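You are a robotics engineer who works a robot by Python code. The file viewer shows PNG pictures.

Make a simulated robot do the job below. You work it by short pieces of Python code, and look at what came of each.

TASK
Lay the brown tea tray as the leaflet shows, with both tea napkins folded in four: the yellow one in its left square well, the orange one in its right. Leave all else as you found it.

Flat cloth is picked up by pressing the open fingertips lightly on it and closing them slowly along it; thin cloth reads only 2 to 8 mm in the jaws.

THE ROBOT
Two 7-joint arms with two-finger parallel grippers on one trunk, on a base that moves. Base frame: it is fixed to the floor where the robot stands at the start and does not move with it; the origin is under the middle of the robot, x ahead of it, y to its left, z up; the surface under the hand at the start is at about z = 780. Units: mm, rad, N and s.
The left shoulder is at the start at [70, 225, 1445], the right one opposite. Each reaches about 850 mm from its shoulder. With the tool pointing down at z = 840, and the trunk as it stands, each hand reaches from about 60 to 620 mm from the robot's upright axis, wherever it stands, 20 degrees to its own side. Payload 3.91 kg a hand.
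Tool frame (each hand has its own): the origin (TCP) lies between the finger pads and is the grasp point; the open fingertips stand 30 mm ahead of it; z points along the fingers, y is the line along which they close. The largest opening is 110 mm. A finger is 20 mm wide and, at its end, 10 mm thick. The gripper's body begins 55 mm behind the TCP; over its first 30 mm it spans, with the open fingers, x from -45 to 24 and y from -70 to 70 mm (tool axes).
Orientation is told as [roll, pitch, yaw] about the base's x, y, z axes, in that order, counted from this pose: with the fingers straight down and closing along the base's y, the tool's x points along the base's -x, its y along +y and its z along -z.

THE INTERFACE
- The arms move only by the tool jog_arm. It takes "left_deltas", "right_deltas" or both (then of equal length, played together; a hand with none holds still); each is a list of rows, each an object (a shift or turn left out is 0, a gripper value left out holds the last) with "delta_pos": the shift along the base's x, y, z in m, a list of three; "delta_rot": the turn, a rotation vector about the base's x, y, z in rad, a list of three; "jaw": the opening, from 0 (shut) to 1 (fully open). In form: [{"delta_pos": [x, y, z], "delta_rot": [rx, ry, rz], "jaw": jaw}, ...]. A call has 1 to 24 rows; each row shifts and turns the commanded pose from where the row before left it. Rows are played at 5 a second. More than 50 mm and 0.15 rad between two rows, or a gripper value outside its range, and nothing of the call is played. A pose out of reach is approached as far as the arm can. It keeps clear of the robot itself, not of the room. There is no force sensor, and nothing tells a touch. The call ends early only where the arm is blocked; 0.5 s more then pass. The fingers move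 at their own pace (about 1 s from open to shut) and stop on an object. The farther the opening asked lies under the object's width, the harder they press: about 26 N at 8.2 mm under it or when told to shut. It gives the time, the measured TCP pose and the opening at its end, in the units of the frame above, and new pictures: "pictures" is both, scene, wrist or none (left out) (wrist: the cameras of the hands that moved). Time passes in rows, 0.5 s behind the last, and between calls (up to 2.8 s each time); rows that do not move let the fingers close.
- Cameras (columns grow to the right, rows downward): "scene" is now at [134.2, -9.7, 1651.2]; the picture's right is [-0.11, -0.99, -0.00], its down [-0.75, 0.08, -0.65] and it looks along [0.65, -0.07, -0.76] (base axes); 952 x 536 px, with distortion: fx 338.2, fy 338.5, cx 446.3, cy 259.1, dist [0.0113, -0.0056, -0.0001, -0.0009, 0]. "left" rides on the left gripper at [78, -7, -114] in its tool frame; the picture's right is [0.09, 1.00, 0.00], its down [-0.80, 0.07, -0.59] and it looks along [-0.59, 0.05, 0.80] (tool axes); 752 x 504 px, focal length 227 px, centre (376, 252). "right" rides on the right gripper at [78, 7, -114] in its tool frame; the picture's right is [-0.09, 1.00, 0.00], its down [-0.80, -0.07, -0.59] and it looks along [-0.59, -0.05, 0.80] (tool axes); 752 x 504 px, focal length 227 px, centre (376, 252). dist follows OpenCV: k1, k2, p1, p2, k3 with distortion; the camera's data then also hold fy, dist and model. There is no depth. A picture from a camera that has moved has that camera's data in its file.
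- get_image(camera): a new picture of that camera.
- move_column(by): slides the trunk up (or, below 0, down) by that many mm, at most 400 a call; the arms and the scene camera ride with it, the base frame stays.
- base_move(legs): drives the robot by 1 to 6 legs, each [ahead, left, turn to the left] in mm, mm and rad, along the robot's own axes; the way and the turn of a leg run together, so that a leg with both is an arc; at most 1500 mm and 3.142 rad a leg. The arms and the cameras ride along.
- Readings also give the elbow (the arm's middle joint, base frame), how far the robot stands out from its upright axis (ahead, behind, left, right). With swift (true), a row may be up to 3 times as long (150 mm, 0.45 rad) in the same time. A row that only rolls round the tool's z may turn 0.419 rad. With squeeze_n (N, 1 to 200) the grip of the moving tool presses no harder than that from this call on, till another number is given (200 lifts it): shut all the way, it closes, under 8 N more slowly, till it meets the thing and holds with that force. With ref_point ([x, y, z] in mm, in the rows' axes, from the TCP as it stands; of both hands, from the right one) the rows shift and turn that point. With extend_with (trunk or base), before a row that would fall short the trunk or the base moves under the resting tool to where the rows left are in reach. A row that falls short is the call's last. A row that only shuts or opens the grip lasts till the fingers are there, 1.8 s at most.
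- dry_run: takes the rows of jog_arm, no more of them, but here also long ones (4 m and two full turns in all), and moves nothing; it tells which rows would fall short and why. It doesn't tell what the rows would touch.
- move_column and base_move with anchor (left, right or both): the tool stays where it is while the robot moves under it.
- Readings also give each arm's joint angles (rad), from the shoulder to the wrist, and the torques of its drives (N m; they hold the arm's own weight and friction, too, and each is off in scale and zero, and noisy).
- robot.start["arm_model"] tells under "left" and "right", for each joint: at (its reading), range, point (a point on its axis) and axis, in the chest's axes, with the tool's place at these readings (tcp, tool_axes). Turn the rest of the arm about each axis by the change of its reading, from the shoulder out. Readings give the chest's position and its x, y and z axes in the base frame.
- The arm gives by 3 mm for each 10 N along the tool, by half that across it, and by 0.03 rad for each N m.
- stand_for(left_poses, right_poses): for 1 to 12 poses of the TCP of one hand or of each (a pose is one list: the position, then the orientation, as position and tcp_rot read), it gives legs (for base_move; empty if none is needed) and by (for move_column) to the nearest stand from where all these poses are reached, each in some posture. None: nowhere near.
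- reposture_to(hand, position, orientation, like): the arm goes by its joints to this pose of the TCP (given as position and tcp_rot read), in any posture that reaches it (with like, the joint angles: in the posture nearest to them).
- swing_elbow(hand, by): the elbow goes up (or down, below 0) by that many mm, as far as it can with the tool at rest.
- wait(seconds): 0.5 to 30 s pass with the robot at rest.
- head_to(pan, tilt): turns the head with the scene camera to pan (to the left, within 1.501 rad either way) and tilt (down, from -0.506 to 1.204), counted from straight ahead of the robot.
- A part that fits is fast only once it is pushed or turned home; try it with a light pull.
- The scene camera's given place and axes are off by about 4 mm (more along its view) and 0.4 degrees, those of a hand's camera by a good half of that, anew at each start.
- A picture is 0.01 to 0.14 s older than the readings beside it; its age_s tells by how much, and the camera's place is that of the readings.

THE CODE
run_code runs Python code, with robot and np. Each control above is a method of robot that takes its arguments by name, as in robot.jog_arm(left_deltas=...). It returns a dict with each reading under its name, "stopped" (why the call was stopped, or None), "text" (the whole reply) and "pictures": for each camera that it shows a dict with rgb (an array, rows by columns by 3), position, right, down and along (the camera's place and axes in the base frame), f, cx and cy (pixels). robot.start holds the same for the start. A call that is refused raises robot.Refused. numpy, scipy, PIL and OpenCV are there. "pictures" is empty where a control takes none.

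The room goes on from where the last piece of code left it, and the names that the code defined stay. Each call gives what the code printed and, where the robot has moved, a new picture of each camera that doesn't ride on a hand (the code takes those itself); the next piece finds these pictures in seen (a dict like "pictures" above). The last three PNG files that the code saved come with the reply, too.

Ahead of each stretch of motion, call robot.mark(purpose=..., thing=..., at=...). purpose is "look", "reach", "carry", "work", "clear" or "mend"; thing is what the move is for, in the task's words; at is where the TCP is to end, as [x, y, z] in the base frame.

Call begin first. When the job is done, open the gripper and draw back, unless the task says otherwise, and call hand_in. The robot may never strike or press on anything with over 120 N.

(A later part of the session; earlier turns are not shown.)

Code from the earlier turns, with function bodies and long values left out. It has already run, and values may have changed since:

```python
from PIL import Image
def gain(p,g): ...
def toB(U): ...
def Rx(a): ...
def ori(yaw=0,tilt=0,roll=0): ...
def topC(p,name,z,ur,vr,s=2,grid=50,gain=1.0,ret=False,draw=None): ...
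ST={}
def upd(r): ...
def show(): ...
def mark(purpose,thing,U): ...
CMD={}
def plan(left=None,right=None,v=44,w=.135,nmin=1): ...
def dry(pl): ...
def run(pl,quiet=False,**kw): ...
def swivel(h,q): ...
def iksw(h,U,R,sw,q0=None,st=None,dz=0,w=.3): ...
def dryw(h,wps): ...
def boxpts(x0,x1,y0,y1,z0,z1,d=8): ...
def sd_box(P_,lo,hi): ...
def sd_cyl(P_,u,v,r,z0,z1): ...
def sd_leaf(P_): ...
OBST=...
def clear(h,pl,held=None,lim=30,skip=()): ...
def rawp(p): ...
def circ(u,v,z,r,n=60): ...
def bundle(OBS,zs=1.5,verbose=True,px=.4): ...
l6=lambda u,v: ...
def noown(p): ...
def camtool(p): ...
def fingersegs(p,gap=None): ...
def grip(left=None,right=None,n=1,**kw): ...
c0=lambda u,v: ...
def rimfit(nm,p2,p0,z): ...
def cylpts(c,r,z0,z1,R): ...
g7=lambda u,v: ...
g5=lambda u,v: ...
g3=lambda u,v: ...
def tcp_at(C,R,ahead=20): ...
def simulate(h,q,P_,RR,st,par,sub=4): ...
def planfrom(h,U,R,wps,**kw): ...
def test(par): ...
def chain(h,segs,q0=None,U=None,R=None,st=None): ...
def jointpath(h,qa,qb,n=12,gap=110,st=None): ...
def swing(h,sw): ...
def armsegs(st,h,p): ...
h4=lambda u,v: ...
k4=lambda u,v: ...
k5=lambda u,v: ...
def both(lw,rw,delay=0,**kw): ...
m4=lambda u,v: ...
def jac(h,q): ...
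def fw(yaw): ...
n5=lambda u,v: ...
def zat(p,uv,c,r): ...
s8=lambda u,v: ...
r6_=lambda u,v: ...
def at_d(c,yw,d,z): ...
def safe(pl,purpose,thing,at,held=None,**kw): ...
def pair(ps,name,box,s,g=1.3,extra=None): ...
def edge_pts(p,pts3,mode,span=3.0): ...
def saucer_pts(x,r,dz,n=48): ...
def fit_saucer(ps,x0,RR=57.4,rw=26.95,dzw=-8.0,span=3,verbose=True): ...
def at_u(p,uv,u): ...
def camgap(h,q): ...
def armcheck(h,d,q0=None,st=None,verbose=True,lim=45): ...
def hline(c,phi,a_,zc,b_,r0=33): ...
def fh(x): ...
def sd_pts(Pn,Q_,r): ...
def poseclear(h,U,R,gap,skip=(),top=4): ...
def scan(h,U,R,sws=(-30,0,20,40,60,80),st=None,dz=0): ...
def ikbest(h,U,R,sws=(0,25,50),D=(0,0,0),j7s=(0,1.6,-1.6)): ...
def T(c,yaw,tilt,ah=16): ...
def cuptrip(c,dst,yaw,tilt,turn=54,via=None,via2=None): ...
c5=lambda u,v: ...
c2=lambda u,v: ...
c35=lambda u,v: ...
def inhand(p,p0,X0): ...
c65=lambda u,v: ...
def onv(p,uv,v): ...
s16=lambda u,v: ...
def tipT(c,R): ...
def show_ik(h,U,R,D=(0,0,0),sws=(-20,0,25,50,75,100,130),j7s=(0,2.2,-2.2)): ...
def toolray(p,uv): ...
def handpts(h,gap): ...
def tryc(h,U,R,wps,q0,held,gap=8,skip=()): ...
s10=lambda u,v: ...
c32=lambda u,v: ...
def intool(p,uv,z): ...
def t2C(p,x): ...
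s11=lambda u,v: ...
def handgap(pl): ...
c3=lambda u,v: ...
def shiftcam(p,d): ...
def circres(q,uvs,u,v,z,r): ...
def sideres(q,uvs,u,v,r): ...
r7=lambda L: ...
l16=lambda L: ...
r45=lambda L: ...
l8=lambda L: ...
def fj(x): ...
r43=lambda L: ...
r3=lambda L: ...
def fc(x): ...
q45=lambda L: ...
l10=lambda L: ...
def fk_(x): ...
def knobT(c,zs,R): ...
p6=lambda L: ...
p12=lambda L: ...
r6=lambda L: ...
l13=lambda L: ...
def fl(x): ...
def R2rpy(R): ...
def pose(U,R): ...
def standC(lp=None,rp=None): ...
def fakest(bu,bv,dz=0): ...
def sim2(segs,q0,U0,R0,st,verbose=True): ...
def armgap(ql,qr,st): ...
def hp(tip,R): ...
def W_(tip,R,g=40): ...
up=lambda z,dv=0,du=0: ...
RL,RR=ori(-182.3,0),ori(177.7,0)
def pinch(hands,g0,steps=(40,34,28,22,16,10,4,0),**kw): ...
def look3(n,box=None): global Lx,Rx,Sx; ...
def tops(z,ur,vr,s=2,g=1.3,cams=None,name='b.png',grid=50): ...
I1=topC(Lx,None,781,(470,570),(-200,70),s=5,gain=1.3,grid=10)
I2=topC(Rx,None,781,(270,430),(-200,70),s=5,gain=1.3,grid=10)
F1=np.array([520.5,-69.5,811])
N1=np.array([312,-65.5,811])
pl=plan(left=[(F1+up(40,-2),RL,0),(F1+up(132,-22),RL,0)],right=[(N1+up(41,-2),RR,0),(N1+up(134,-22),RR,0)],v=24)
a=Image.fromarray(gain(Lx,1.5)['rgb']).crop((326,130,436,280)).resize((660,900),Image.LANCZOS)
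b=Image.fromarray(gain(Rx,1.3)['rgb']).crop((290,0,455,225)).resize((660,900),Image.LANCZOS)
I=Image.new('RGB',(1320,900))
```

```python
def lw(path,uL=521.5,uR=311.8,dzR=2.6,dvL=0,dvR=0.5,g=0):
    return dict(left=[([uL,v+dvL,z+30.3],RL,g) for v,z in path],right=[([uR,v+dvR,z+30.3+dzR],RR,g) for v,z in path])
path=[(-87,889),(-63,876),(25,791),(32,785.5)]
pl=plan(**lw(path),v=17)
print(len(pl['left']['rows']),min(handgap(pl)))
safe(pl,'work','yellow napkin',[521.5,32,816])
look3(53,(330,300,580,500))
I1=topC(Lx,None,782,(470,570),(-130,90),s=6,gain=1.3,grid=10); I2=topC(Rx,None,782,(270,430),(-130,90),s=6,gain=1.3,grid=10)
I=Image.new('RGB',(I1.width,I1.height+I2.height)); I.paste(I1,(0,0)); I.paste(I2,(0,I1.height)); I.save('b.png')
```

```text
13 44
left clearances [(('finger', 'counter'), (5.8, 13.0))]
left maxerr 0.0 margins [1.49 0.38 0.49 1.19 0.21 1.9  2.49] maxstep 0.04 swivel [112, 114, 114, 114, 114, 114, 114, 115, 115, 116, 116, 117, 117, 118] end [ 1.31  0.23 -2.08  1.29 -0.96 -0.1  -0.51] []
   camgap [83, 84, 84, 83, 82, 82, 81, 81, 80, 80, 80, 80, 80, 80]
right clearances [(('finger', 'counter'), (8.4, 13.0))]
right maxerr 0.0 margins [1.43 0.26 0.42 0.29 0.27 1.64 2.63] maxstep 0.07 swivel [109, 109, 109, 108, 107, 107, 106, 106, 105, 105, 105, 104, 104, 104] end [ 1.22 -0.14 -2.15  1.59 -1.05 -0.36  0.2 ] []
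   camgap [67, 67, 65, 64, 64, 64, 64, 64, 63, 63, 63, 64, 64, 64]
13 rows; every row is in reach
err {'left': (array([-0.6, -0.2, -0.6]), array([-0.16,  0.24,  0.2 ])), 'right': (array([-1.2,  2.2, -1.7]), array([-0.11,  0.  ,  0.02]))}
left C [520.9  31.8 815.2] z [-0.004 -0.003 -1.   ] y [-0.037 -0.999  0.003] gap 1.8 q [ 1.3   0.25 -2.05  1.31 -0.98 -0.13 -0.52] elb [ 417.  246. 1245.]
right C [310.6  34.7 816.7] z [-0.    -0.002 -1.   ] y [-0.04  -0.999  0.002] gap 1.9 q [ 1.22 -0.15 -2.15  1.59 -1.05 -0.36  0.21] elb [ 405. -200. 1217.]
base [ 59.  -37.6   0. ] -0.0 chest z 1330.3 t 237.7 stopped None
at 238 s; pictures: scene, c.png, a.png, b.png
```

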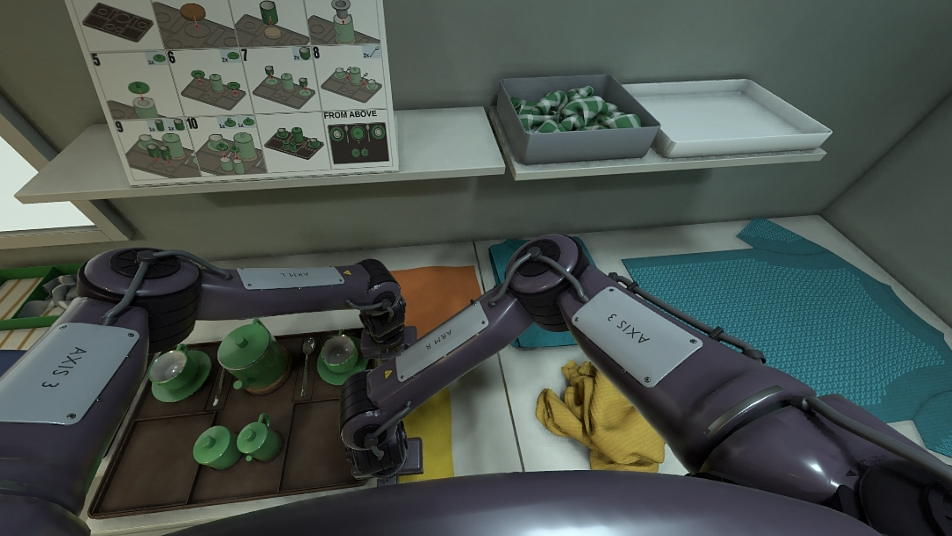

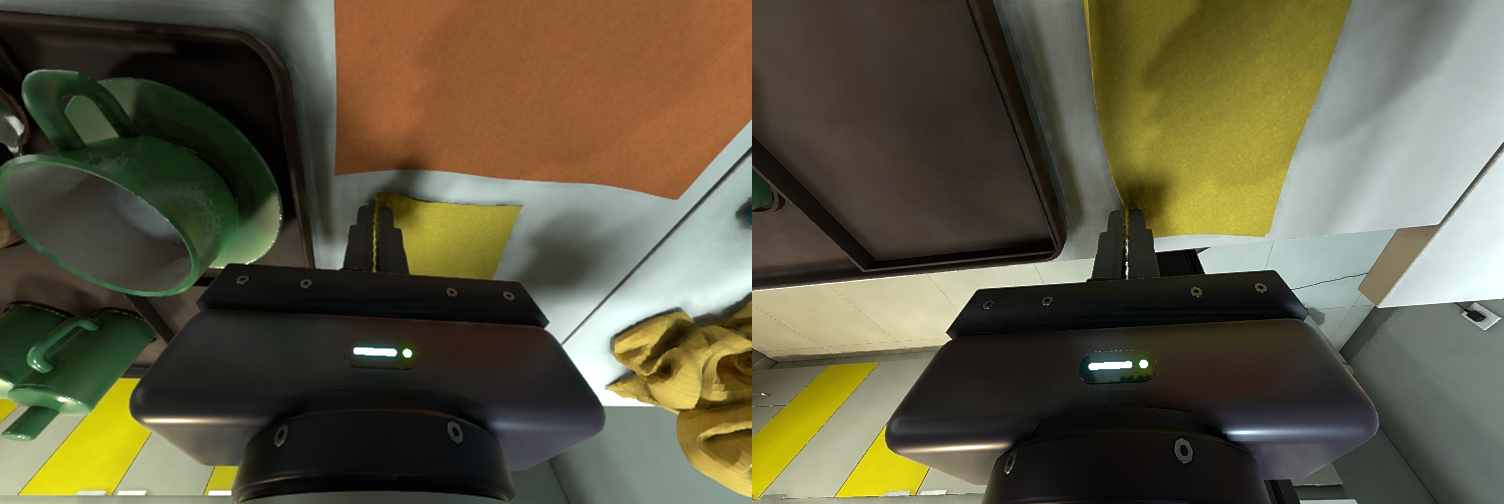

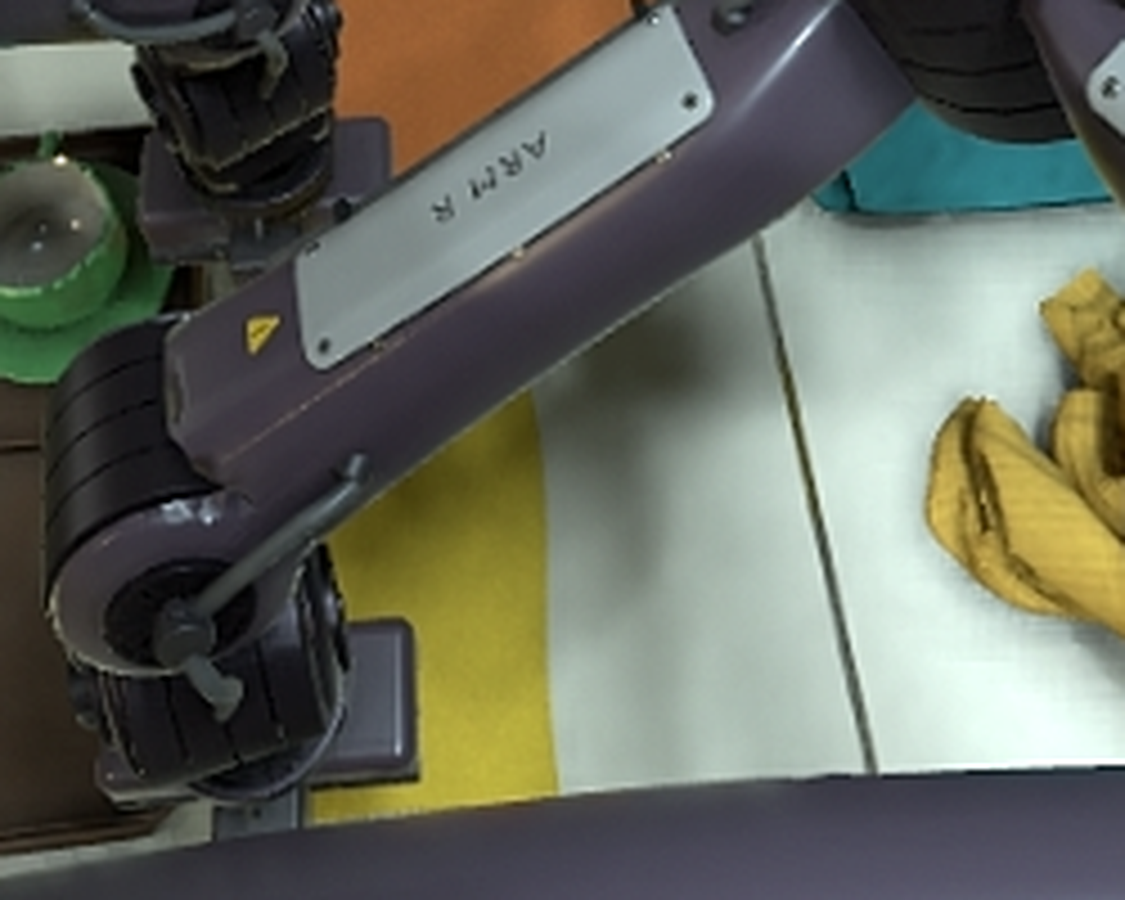

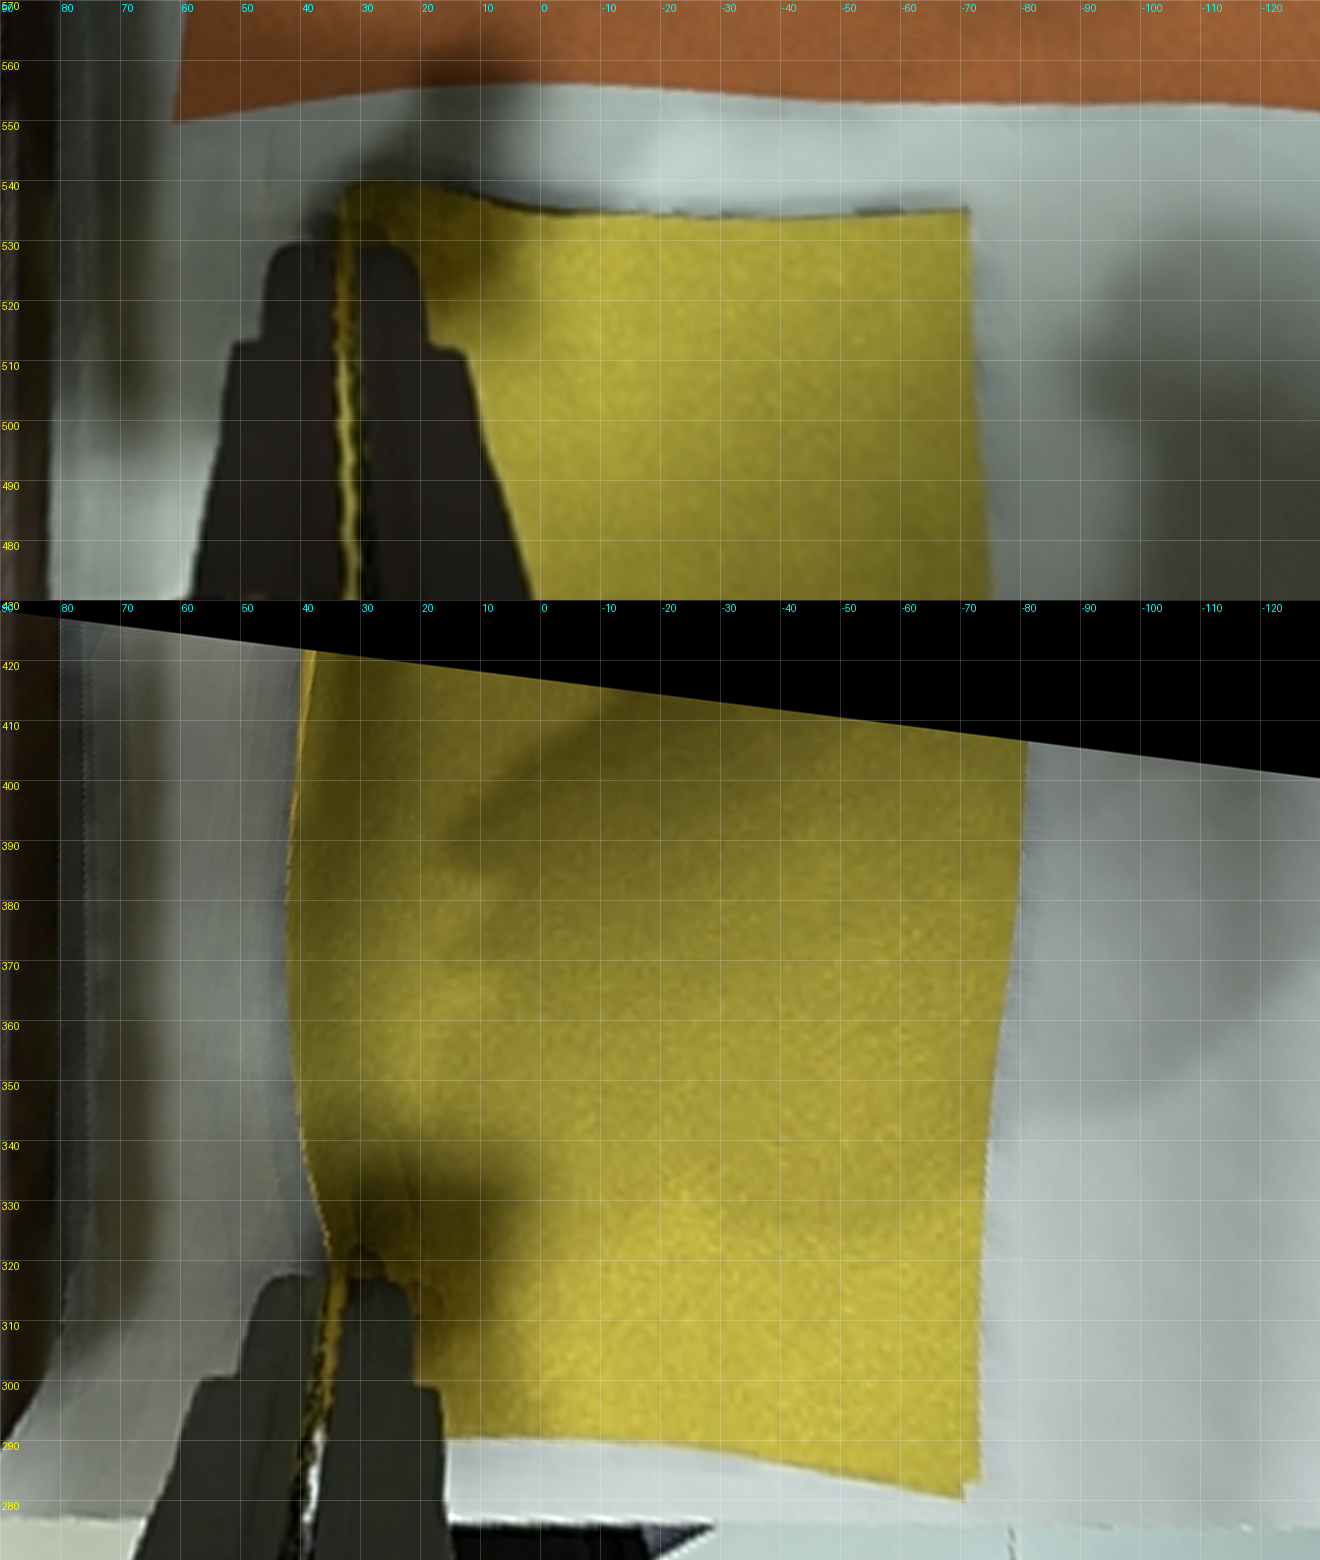

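```python
mark('clear','yellow napkin',[521,32,815])
grip(left=38,right=38,n=2)
look3(54)
def strips(vr=(-130,90),z=782):
    I1=topC(Lx,None,z,(470,570),vr,s=6,gain=1.3,grid=10); I2=topC(Rx,None,z,(270,430),vr,s=6,gain=1.3,grid=10)
    I=Image.new('RGB',(I1.width,I1.height+I2.height)); I.paste(I1,(0,0)); I.paste(I2,(0,I1.height)); I.save('b.png')
strips()
```

```text
gaps 38.0 38.0 None
at 239 s; pictures: scene, c.png, b.png
```

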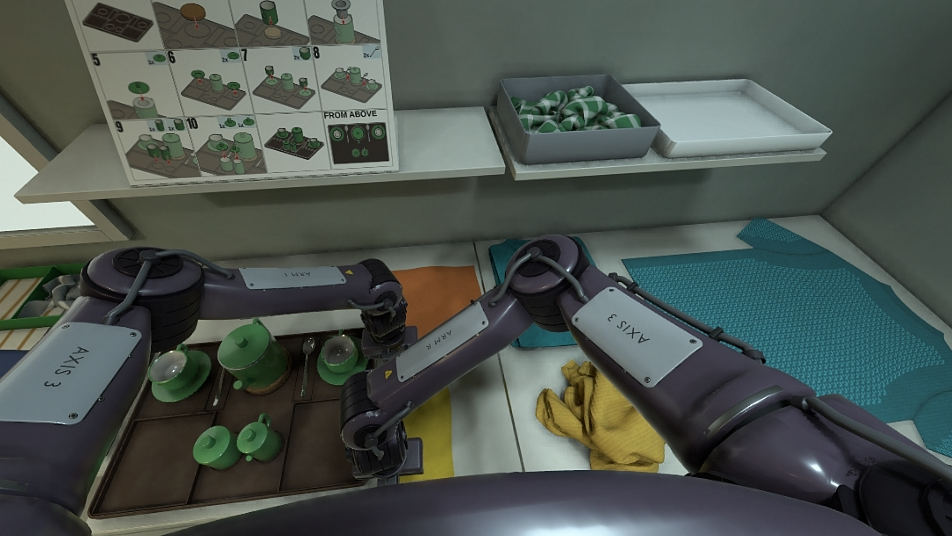

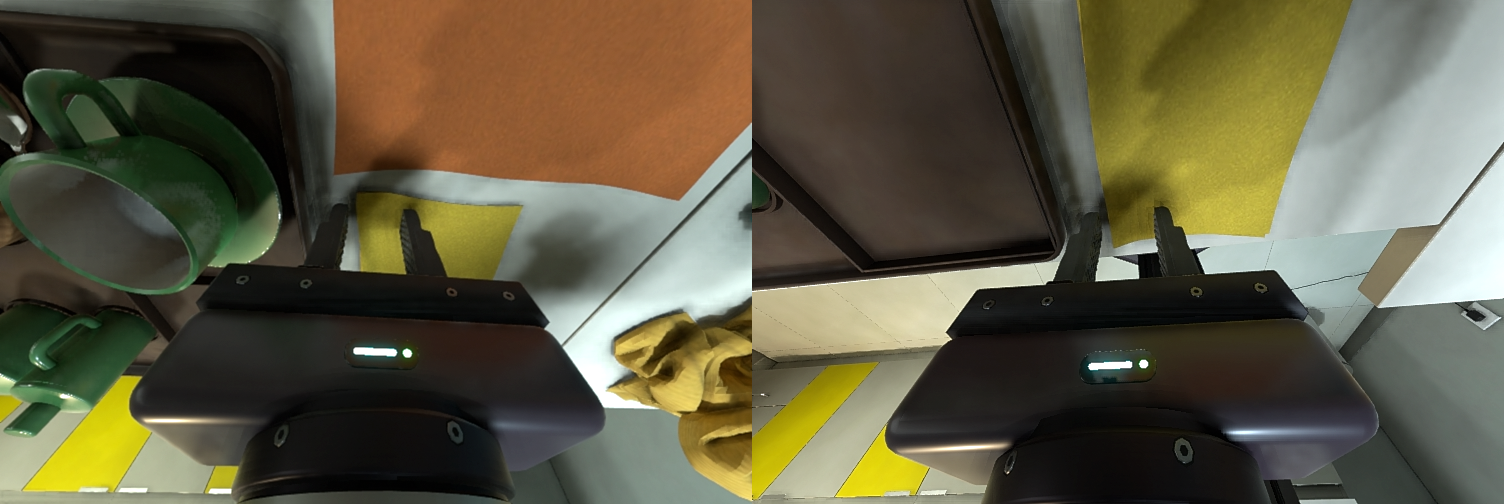

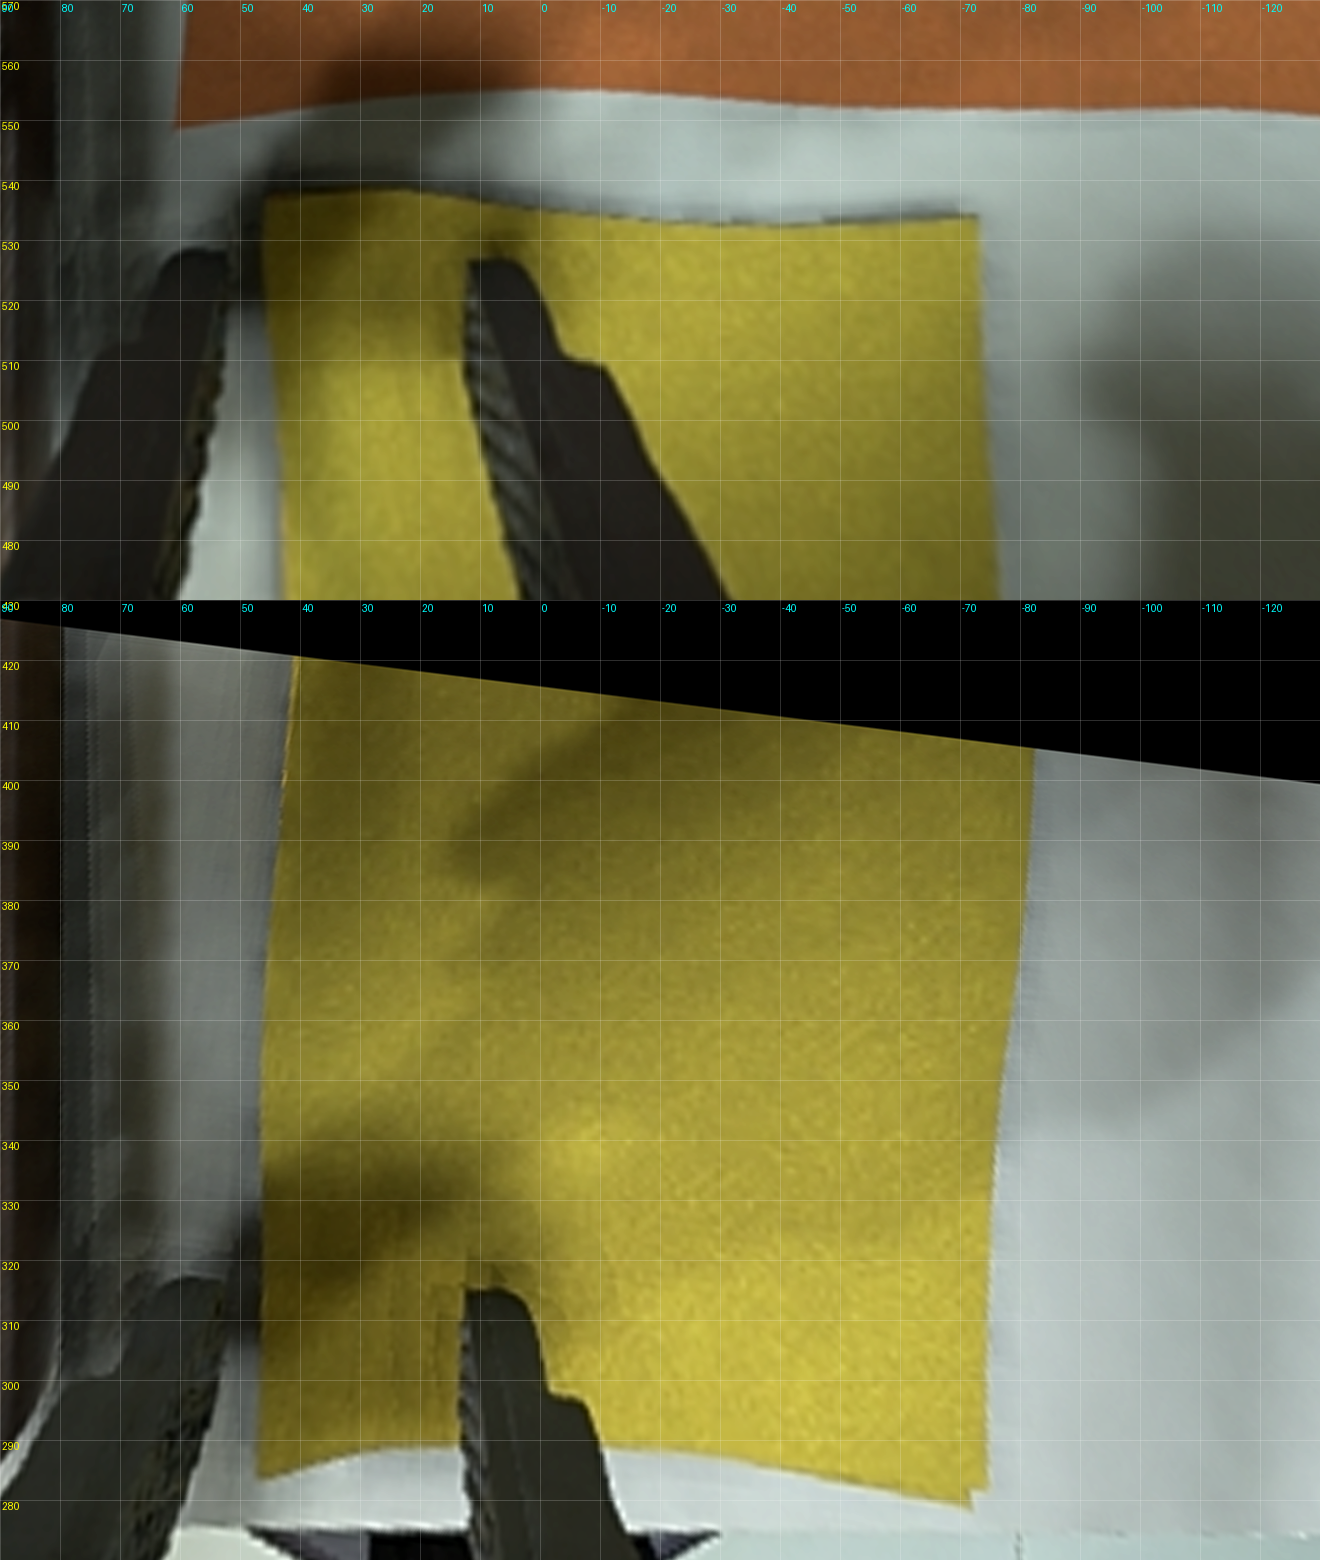

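```python
print(OBST.keys() if hasattr(OBST,'keys') else OBST)
qnow=lambda:{h:np.array(ST[h+'_joint angles']) for h in('left','right')}
Unow=lambda:{h:CMD[h][0] for h in CMD}; Rnow=lambda:{h:CMD[h][1] for h in CMD}
for t in (8,11,15):
    TL,TR=ori(-90,t),ori(90,t)
    print('tilt',t)
    segs=[dict(left=[(CMD['left'][0]+up(25),RL,40),W_([490,70,830],ori(-135,5)),W_([420,32,805],TL),W_([409,29,795],TL)],right=[(CMD['right'][0]+up(25),RR,40),W_([325,-50,830],ori(135,5)),W_([398,-70,805],TR),W_([409,-69,795],TR)]),
      dict(left=[W_([409,29,781],TL)],right=[W_([409,-69,781],TR)]),
      dict(left=[W_([409,29,860],TL),W_([312,29,935],TL)],right=[W_([409,-69,860],TR),W_([312,-69,935],TR)])]
    q,U,R=sim2(segs,qnow(),Unow(),Rnow(),ST)
```

```text
dict_keys(['shelf', 'shelf2', 'leaflet', 'wall', 'counter', 'tray', 'blacktray', 'trayrim', 'pot', 'saucerL', 'saucerR', 'cup1', 'h1', 'cup2', 'h2', 'sugar2', 'cream2', 'cream2H', 'shirt', 'rag'])
tilt 8
0 n15 hands33 arms35  | l e0 mg0.35(j5) st0.14 cam72 sw91 [ 1.   0.6 -1.8  1.7 -1.  -0.5  1. ] [] | r e0 mg0.25(j2) st0.11 cam64 sw97 [ 1.1  0.4 -1.9  1.7 -0.9 -0.4  1.2] []
1 n1 hands33 arms35  | l e0 mg0.46(j5) st0.04 cam71 sw91 [ 1.   0.6 -1.8  1.7 -1.  -0.5  1. ] [] | r e0 mg0.52(j5) st0.04 cam78 sw97 [ 1.1  0.4 -1.9  1.7 -0.9 -0.4  1.1] []
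2 n7 hands33 arms35  | l e0 mg0.10(j5) st0.15 cam71 sw90 [ 1.2  0.6 -1.7  2.3 -1.4 -0.4  1.7] [] | r e0 mg0.17(j5) st0.15 cam78 sw94 [ 1.3  0.5 -1.8  2.3 -1.3 -0.4  1.7] []
tilt 11
0 n15 hands42 arms49  | l e0 mg0.35(j5) st0.13 cam72 sw90 [ 1.   0.6 -1.8  1.8 -0.9 -0.4  1. ] [] | r e0 mg0.25(j2) st0.11 cam64 sw97 [ 1.1  0.5 -1.9  1.7 -0.9 -0.4  1.1] []
1 n1 hands42 arms49  | l e0 mg0.52(j5) st0.04 cam71 sw91 [ 1.   0.6 -1.8  1.7 -0.9 -0.4  0.9] [] | r e0 mg0.58(j5) st0.04 cam77 sw97 [ 1.1  0.5 -1.9  1.7 -0.9 -0.4  1.1] []
2 n7 hands42 arms49  | l e0 mg0.15(j5) st0.14 cam71 sw87 [ 1.2  0.7 -1.7  2.4 -1.3 -0.5  1.6] [] | r e0 mg0.21(j4) st0.14 cam77 sw92 [ 1.3  0.6 -1.8  2.3 -1.2 -0.4  1.7] []
tilt 15
0 n16 hands46 arms67  | l e0 mg0.35(j5) st0.11 cam71 sw90 [ 1.   0.7 -1.7  1.8 -0.9 -0.4  0.9] [] | r e0 mg0.25(j2) st0.10 cam64 sw96 [ 1.1  0.6 -1.9  1.8 -0.8 -0.4  1. ] []
1 n1 hands55 arms67  | l e0 mg0.60(j5) st0.04 cam71 sw91 [ 1.   0.7 -1.8  1.7 -0.8 -0.4  0.9] [] | r e0 mg0.65(j3) st0.04 cam76 sw96 [ 1.1  0.5 -1.9  1.7 -0.8 -0.3  1. ] []
2 n7 hands55 arms67  | l e0 mg0.14(j4) st0.15 cam71 sw85 [ 1.1  0.8 -1.6  2.4 -1.2 -0.5  1.4] [] | r e0 mg0.18(j4) st0.14 cam76 sw91 [ 1.3  0.6 -1.8  2.3 -1.1 -0.4  1.6] []
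at 239 s; pictures: none, as the robot has not moved
```

```python
TL,TR=ori(-90,10),ori(90,10)
pl=plan(left=[(CMD['left'][0]+up(22),RL,40),W_([490,62,828],ori(-140,4),46),W_([422,31,806],TL,46),W_([409,27,796],TL,46)],
        right=[(CMD['right'][0]+up(22),RR,40),W_([325,-45,828],ori(140,4),46),W_([396,-69,806],TR,46),W_([409,-67,797],TR,46)])
print(handgap(pl))
safe(pl,'reach','yellow napkin',pl['left']['P'][-1])
look3(55,(300,280,580,500))
tops(783,(260,570),(-140,110),s=3,grid=10)
```

```text
[46, 46, 48, 54, 63, 91, 94, 97, 94, 83, 74, 63, 49, 42, 40, 35]
left clearances [(('finger', 'counter'), (5.8, 0.0)), (('finger', 'tray'), (16.7, 0.0))]
left maxerr 0.0 margins [1.63 0.65 0.52 0.76 0.35 1.56 2.  ] maxstep 0.13 swivel [116, 115, 111, 108, 104, 100, 96, 91] end [ 1.01  0.6  -1.75  1.75 -0.97 -0.45  1.  ] []
   camgap [78, 79, 78, 78, 77, 76, 75, 74, 73, 73, 72, 72, 72, 73, 73, 72]
right clearances [(('finger', 'counter'), (8.4, 0.0)), (('finger', 'tray'), (16.7, 0.0))]
right maxerr 0.0 margins [1.7  0.25 0.41 0.61 0.35 1.58 1.85] maxstep 0.11 swivel [104, 103, 101, 100, 98, 97, 96, 96] end [ 1.14  0.47 -1.9   1.72 -0.91 -0.39  1.13] []
   camgap [64, 65, 65, 65, 65, 65, 66, 67, 68, 70, 71, 73, 75, 77, 78, 78]
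15 rows; every row is in reach
err {'left': (array([-0.4,  0. ,  0.7]), array([0.03, 0.  , 0.09])), 'right': (array([-0.1,  1.3, -0.5]), array([-0.09,  0.28,  0.05]))}
left C [408.6  32.3 828.2] z [ 0.    -0.173 -0.985] y [1.    0.002 0.   ] gap 45.7 q [ 1.02  0.6  -1.76  1.77 -0.97 -0.46  1.01] elb [ 351.  341. 1191.]
right C [408.9 -71.  828. ] z [-0.005  0.172 -0.985] y [-1.    -0.001  0.005] gap 45.9 q [ 1.14  0.47 -1.9   1.73 -0.92 -0.4   1.14] elb [ 382. -381. 1208.]
base [ 59.  -37.6   0. ] -0.0 chest z 1330.7 t 242.3 stopped None
at 242 s; pictures: scene, c.png, a.png, b.png
```

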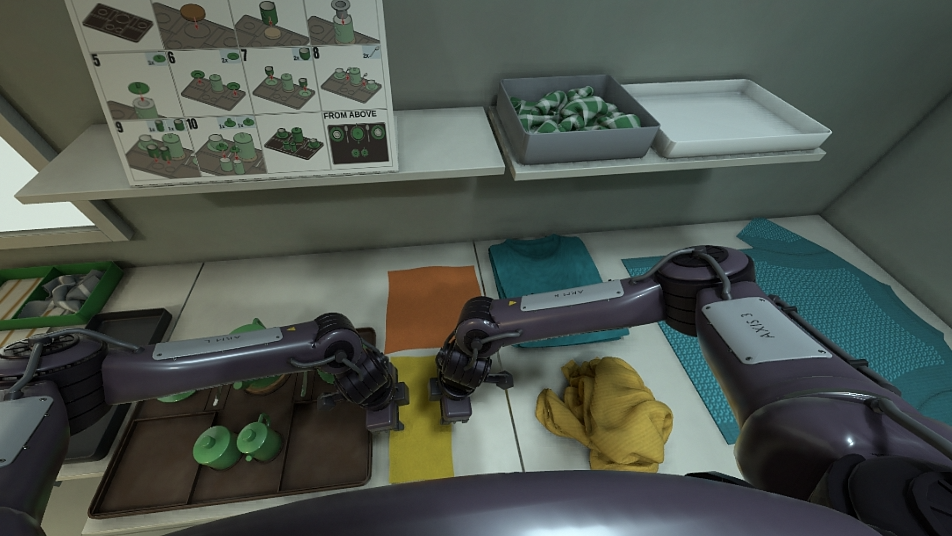

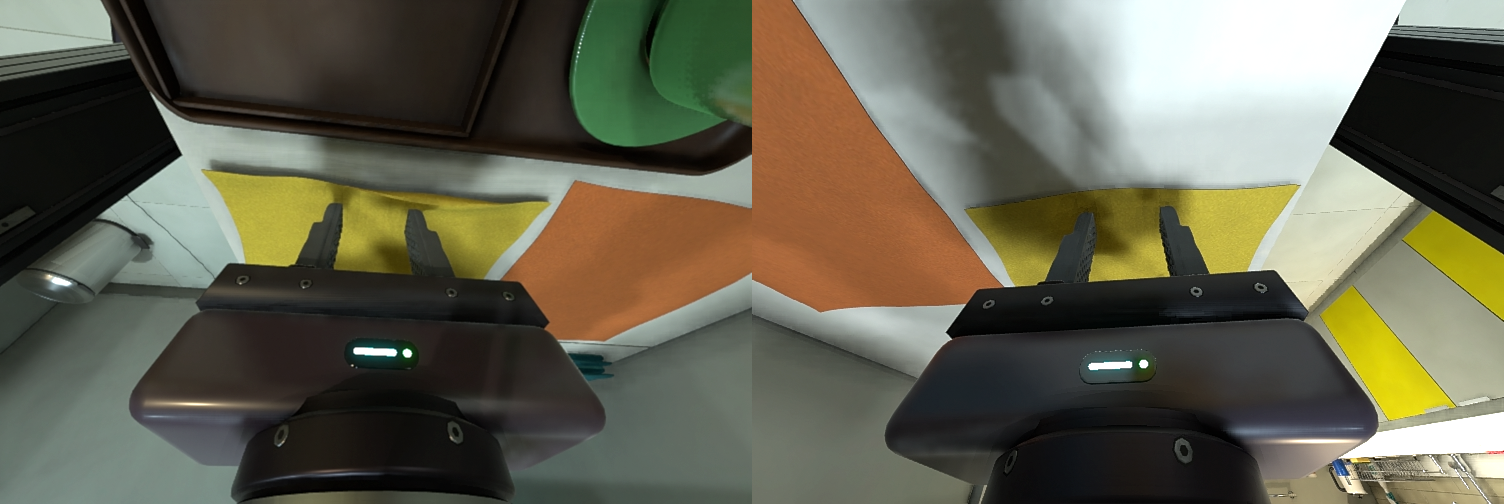

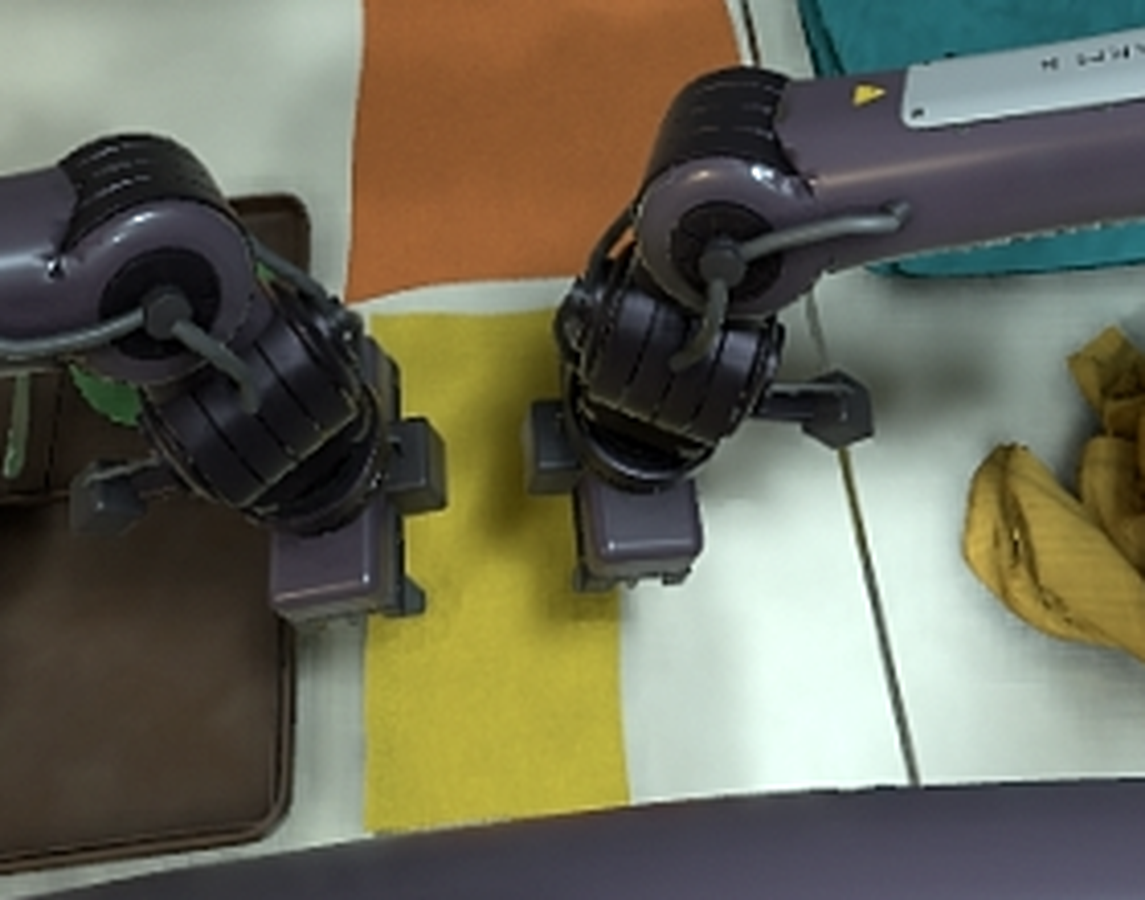

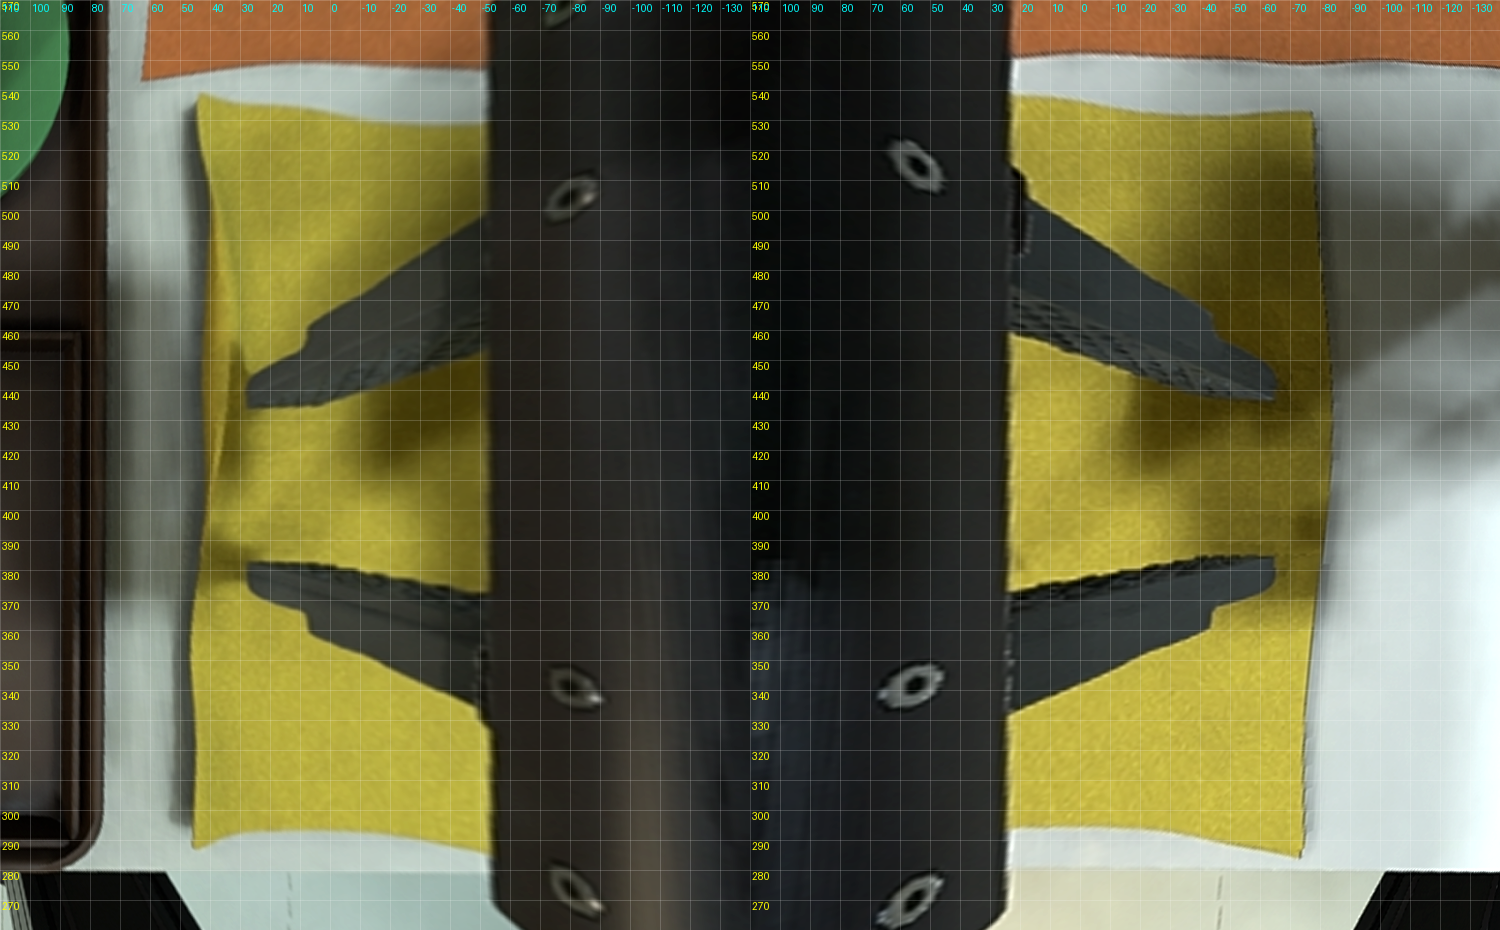

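```python
pl=plan(left=[W_([411.6,26,778.8],TL,46)],right=[W_([410,-67,780],TR,46)],v=7,nmin=3)
print(handgap(pl),dry(pl)['text'][:100])
mark('reach','yellow napkin',pl['left']['P'][-1])
run(pl)
```

```text
4 rows; every row is in reach
[35, 35, 35, 34, 34] every row is in reach
err {'left': (array([-1. , -1.6,  2.2]), array([-0.03, -0.11, -0.06])), 'right': (array([-0.3,  0.7,  0.2]), array([-0.03, -0.06,  0.17]))}
left C [410.6  29.7 812.5] z [ 0.002 -0.174 -0.985] y [ 1.    -0.001  0.002] gap 45.5 q [ 1.    0.58 -1.77  1.72 -0.93 -0.45  0.97] elb [ 354.  340. 1187.]
right C [409.7 -71.5 811.7] z [ 0.     0.173 -0.985] y [-1.    -0.003 -0.001] gap 45.9 q [ 1.11  0.45 -1.91  1.68 -0.88 -0.4   1.09] elb [ 379. -374. 1200.]
base [ 59.  -37.6   0. ] -0.0 chest z 1331.1 t 243.5 stopped None
at 244 s; pictures: scene
```

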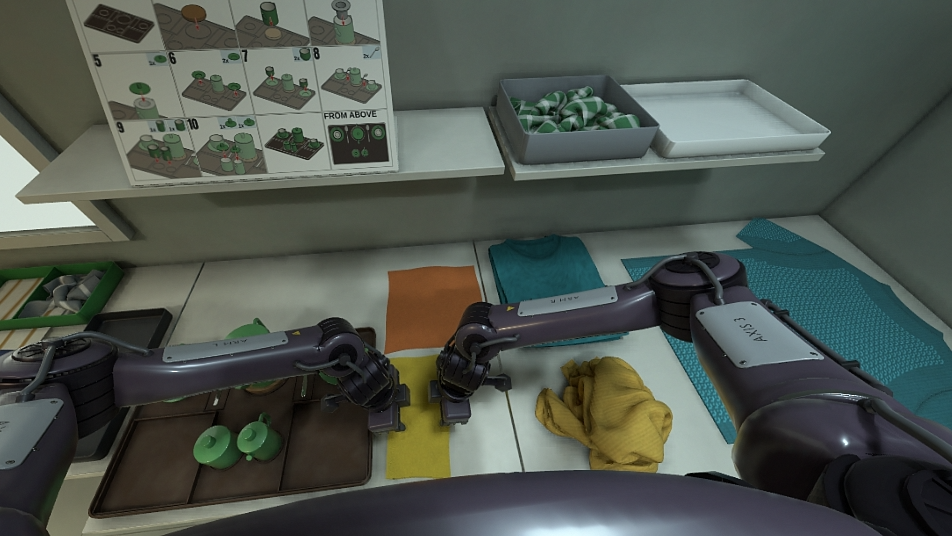

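```python
look3(56,(300,280,580,500))
tops(783,(260,570),(-140,110),s=3,grid=10)
```

```text
at 244 s; pictures: c.png, a.png, b.png
```

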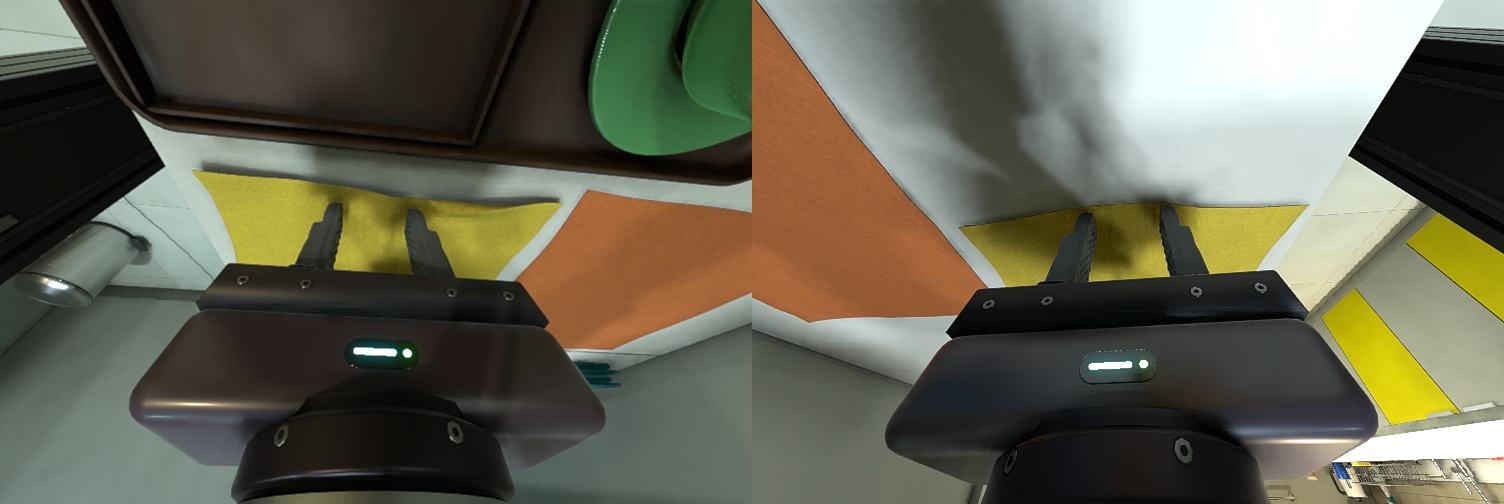

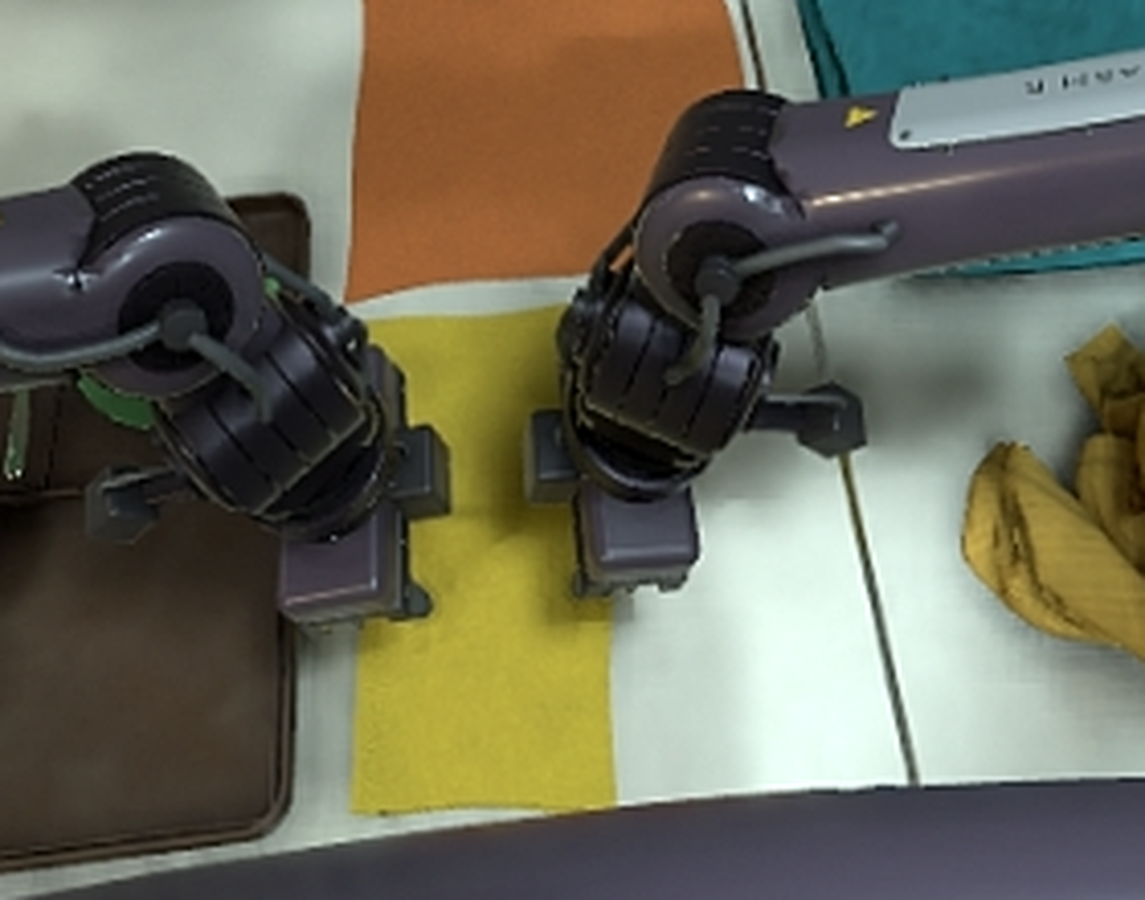

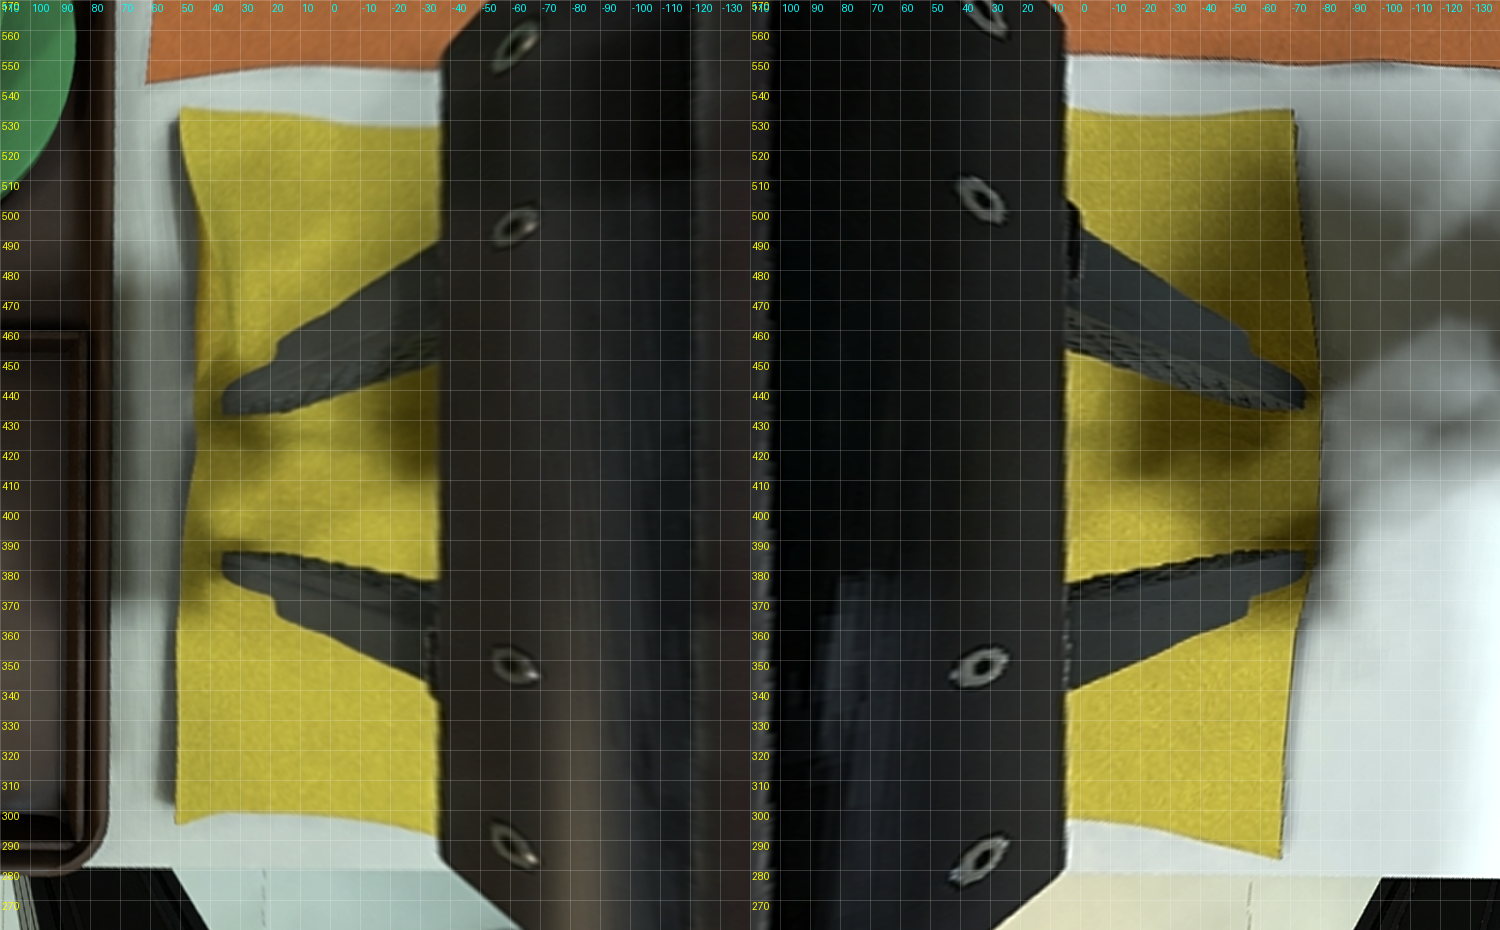

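```python
def pinch2(dz,steps=(46,40,34,28,22,16,10,4,0),**kw):
    k={}
    for h,d in dz.items():
        rows=[{'jaw':g/110} for g in steps]; rows[0]['delta_pos']=[float(x) for x in toB(np.array(d,float))/1000]
        k[h+'_deltas']=rows; CMD[h][2]=steps[-1]/110; CMD[h][0]=CMD[h][0]+np.array(d,float)
    r=upd(robot.jog_arm(**k,**kw)); print('gaps',ST['left_finger_gap'],ST['right_finger_gap'],r['stopped']); return r
mark('work','yellow napkin',CMD['left'][0])
pinch2({'left':[0,0,-0.9],'right':[0,0,-1.9]}); show()
look3(57,(300,280,580,500))
tops(783,(260,570),(-140,110),s=3,grid=10)
```

```text
gaps 6.0 7.6 None
left C [411.2  29.1 812.7] z [ 0.003 -0.181 -0.983] y [ 1.    -0.001  0.003] gap 6.0 q [ 0.99  0.59 -1.77  1.72 -0.92 -0.45  0.96] elb [ 352.  339. 1183.]
right C [411.3 -70.1 812.9] z [-0.001  0.178 -0.984] y [-1.    -0.006  0.   ] gap 7.6 q [ 1.1   0.45 -1.91  1.67 -0.88 -0.39  1.09] elb [ 380. -374. 1202.]
base [ 59.  -37.6   0. ] -0.0 chest z 1330.9 t 252.5 stopped None
at 253 s; pictures: scene, c.png, a.png, b.png
```

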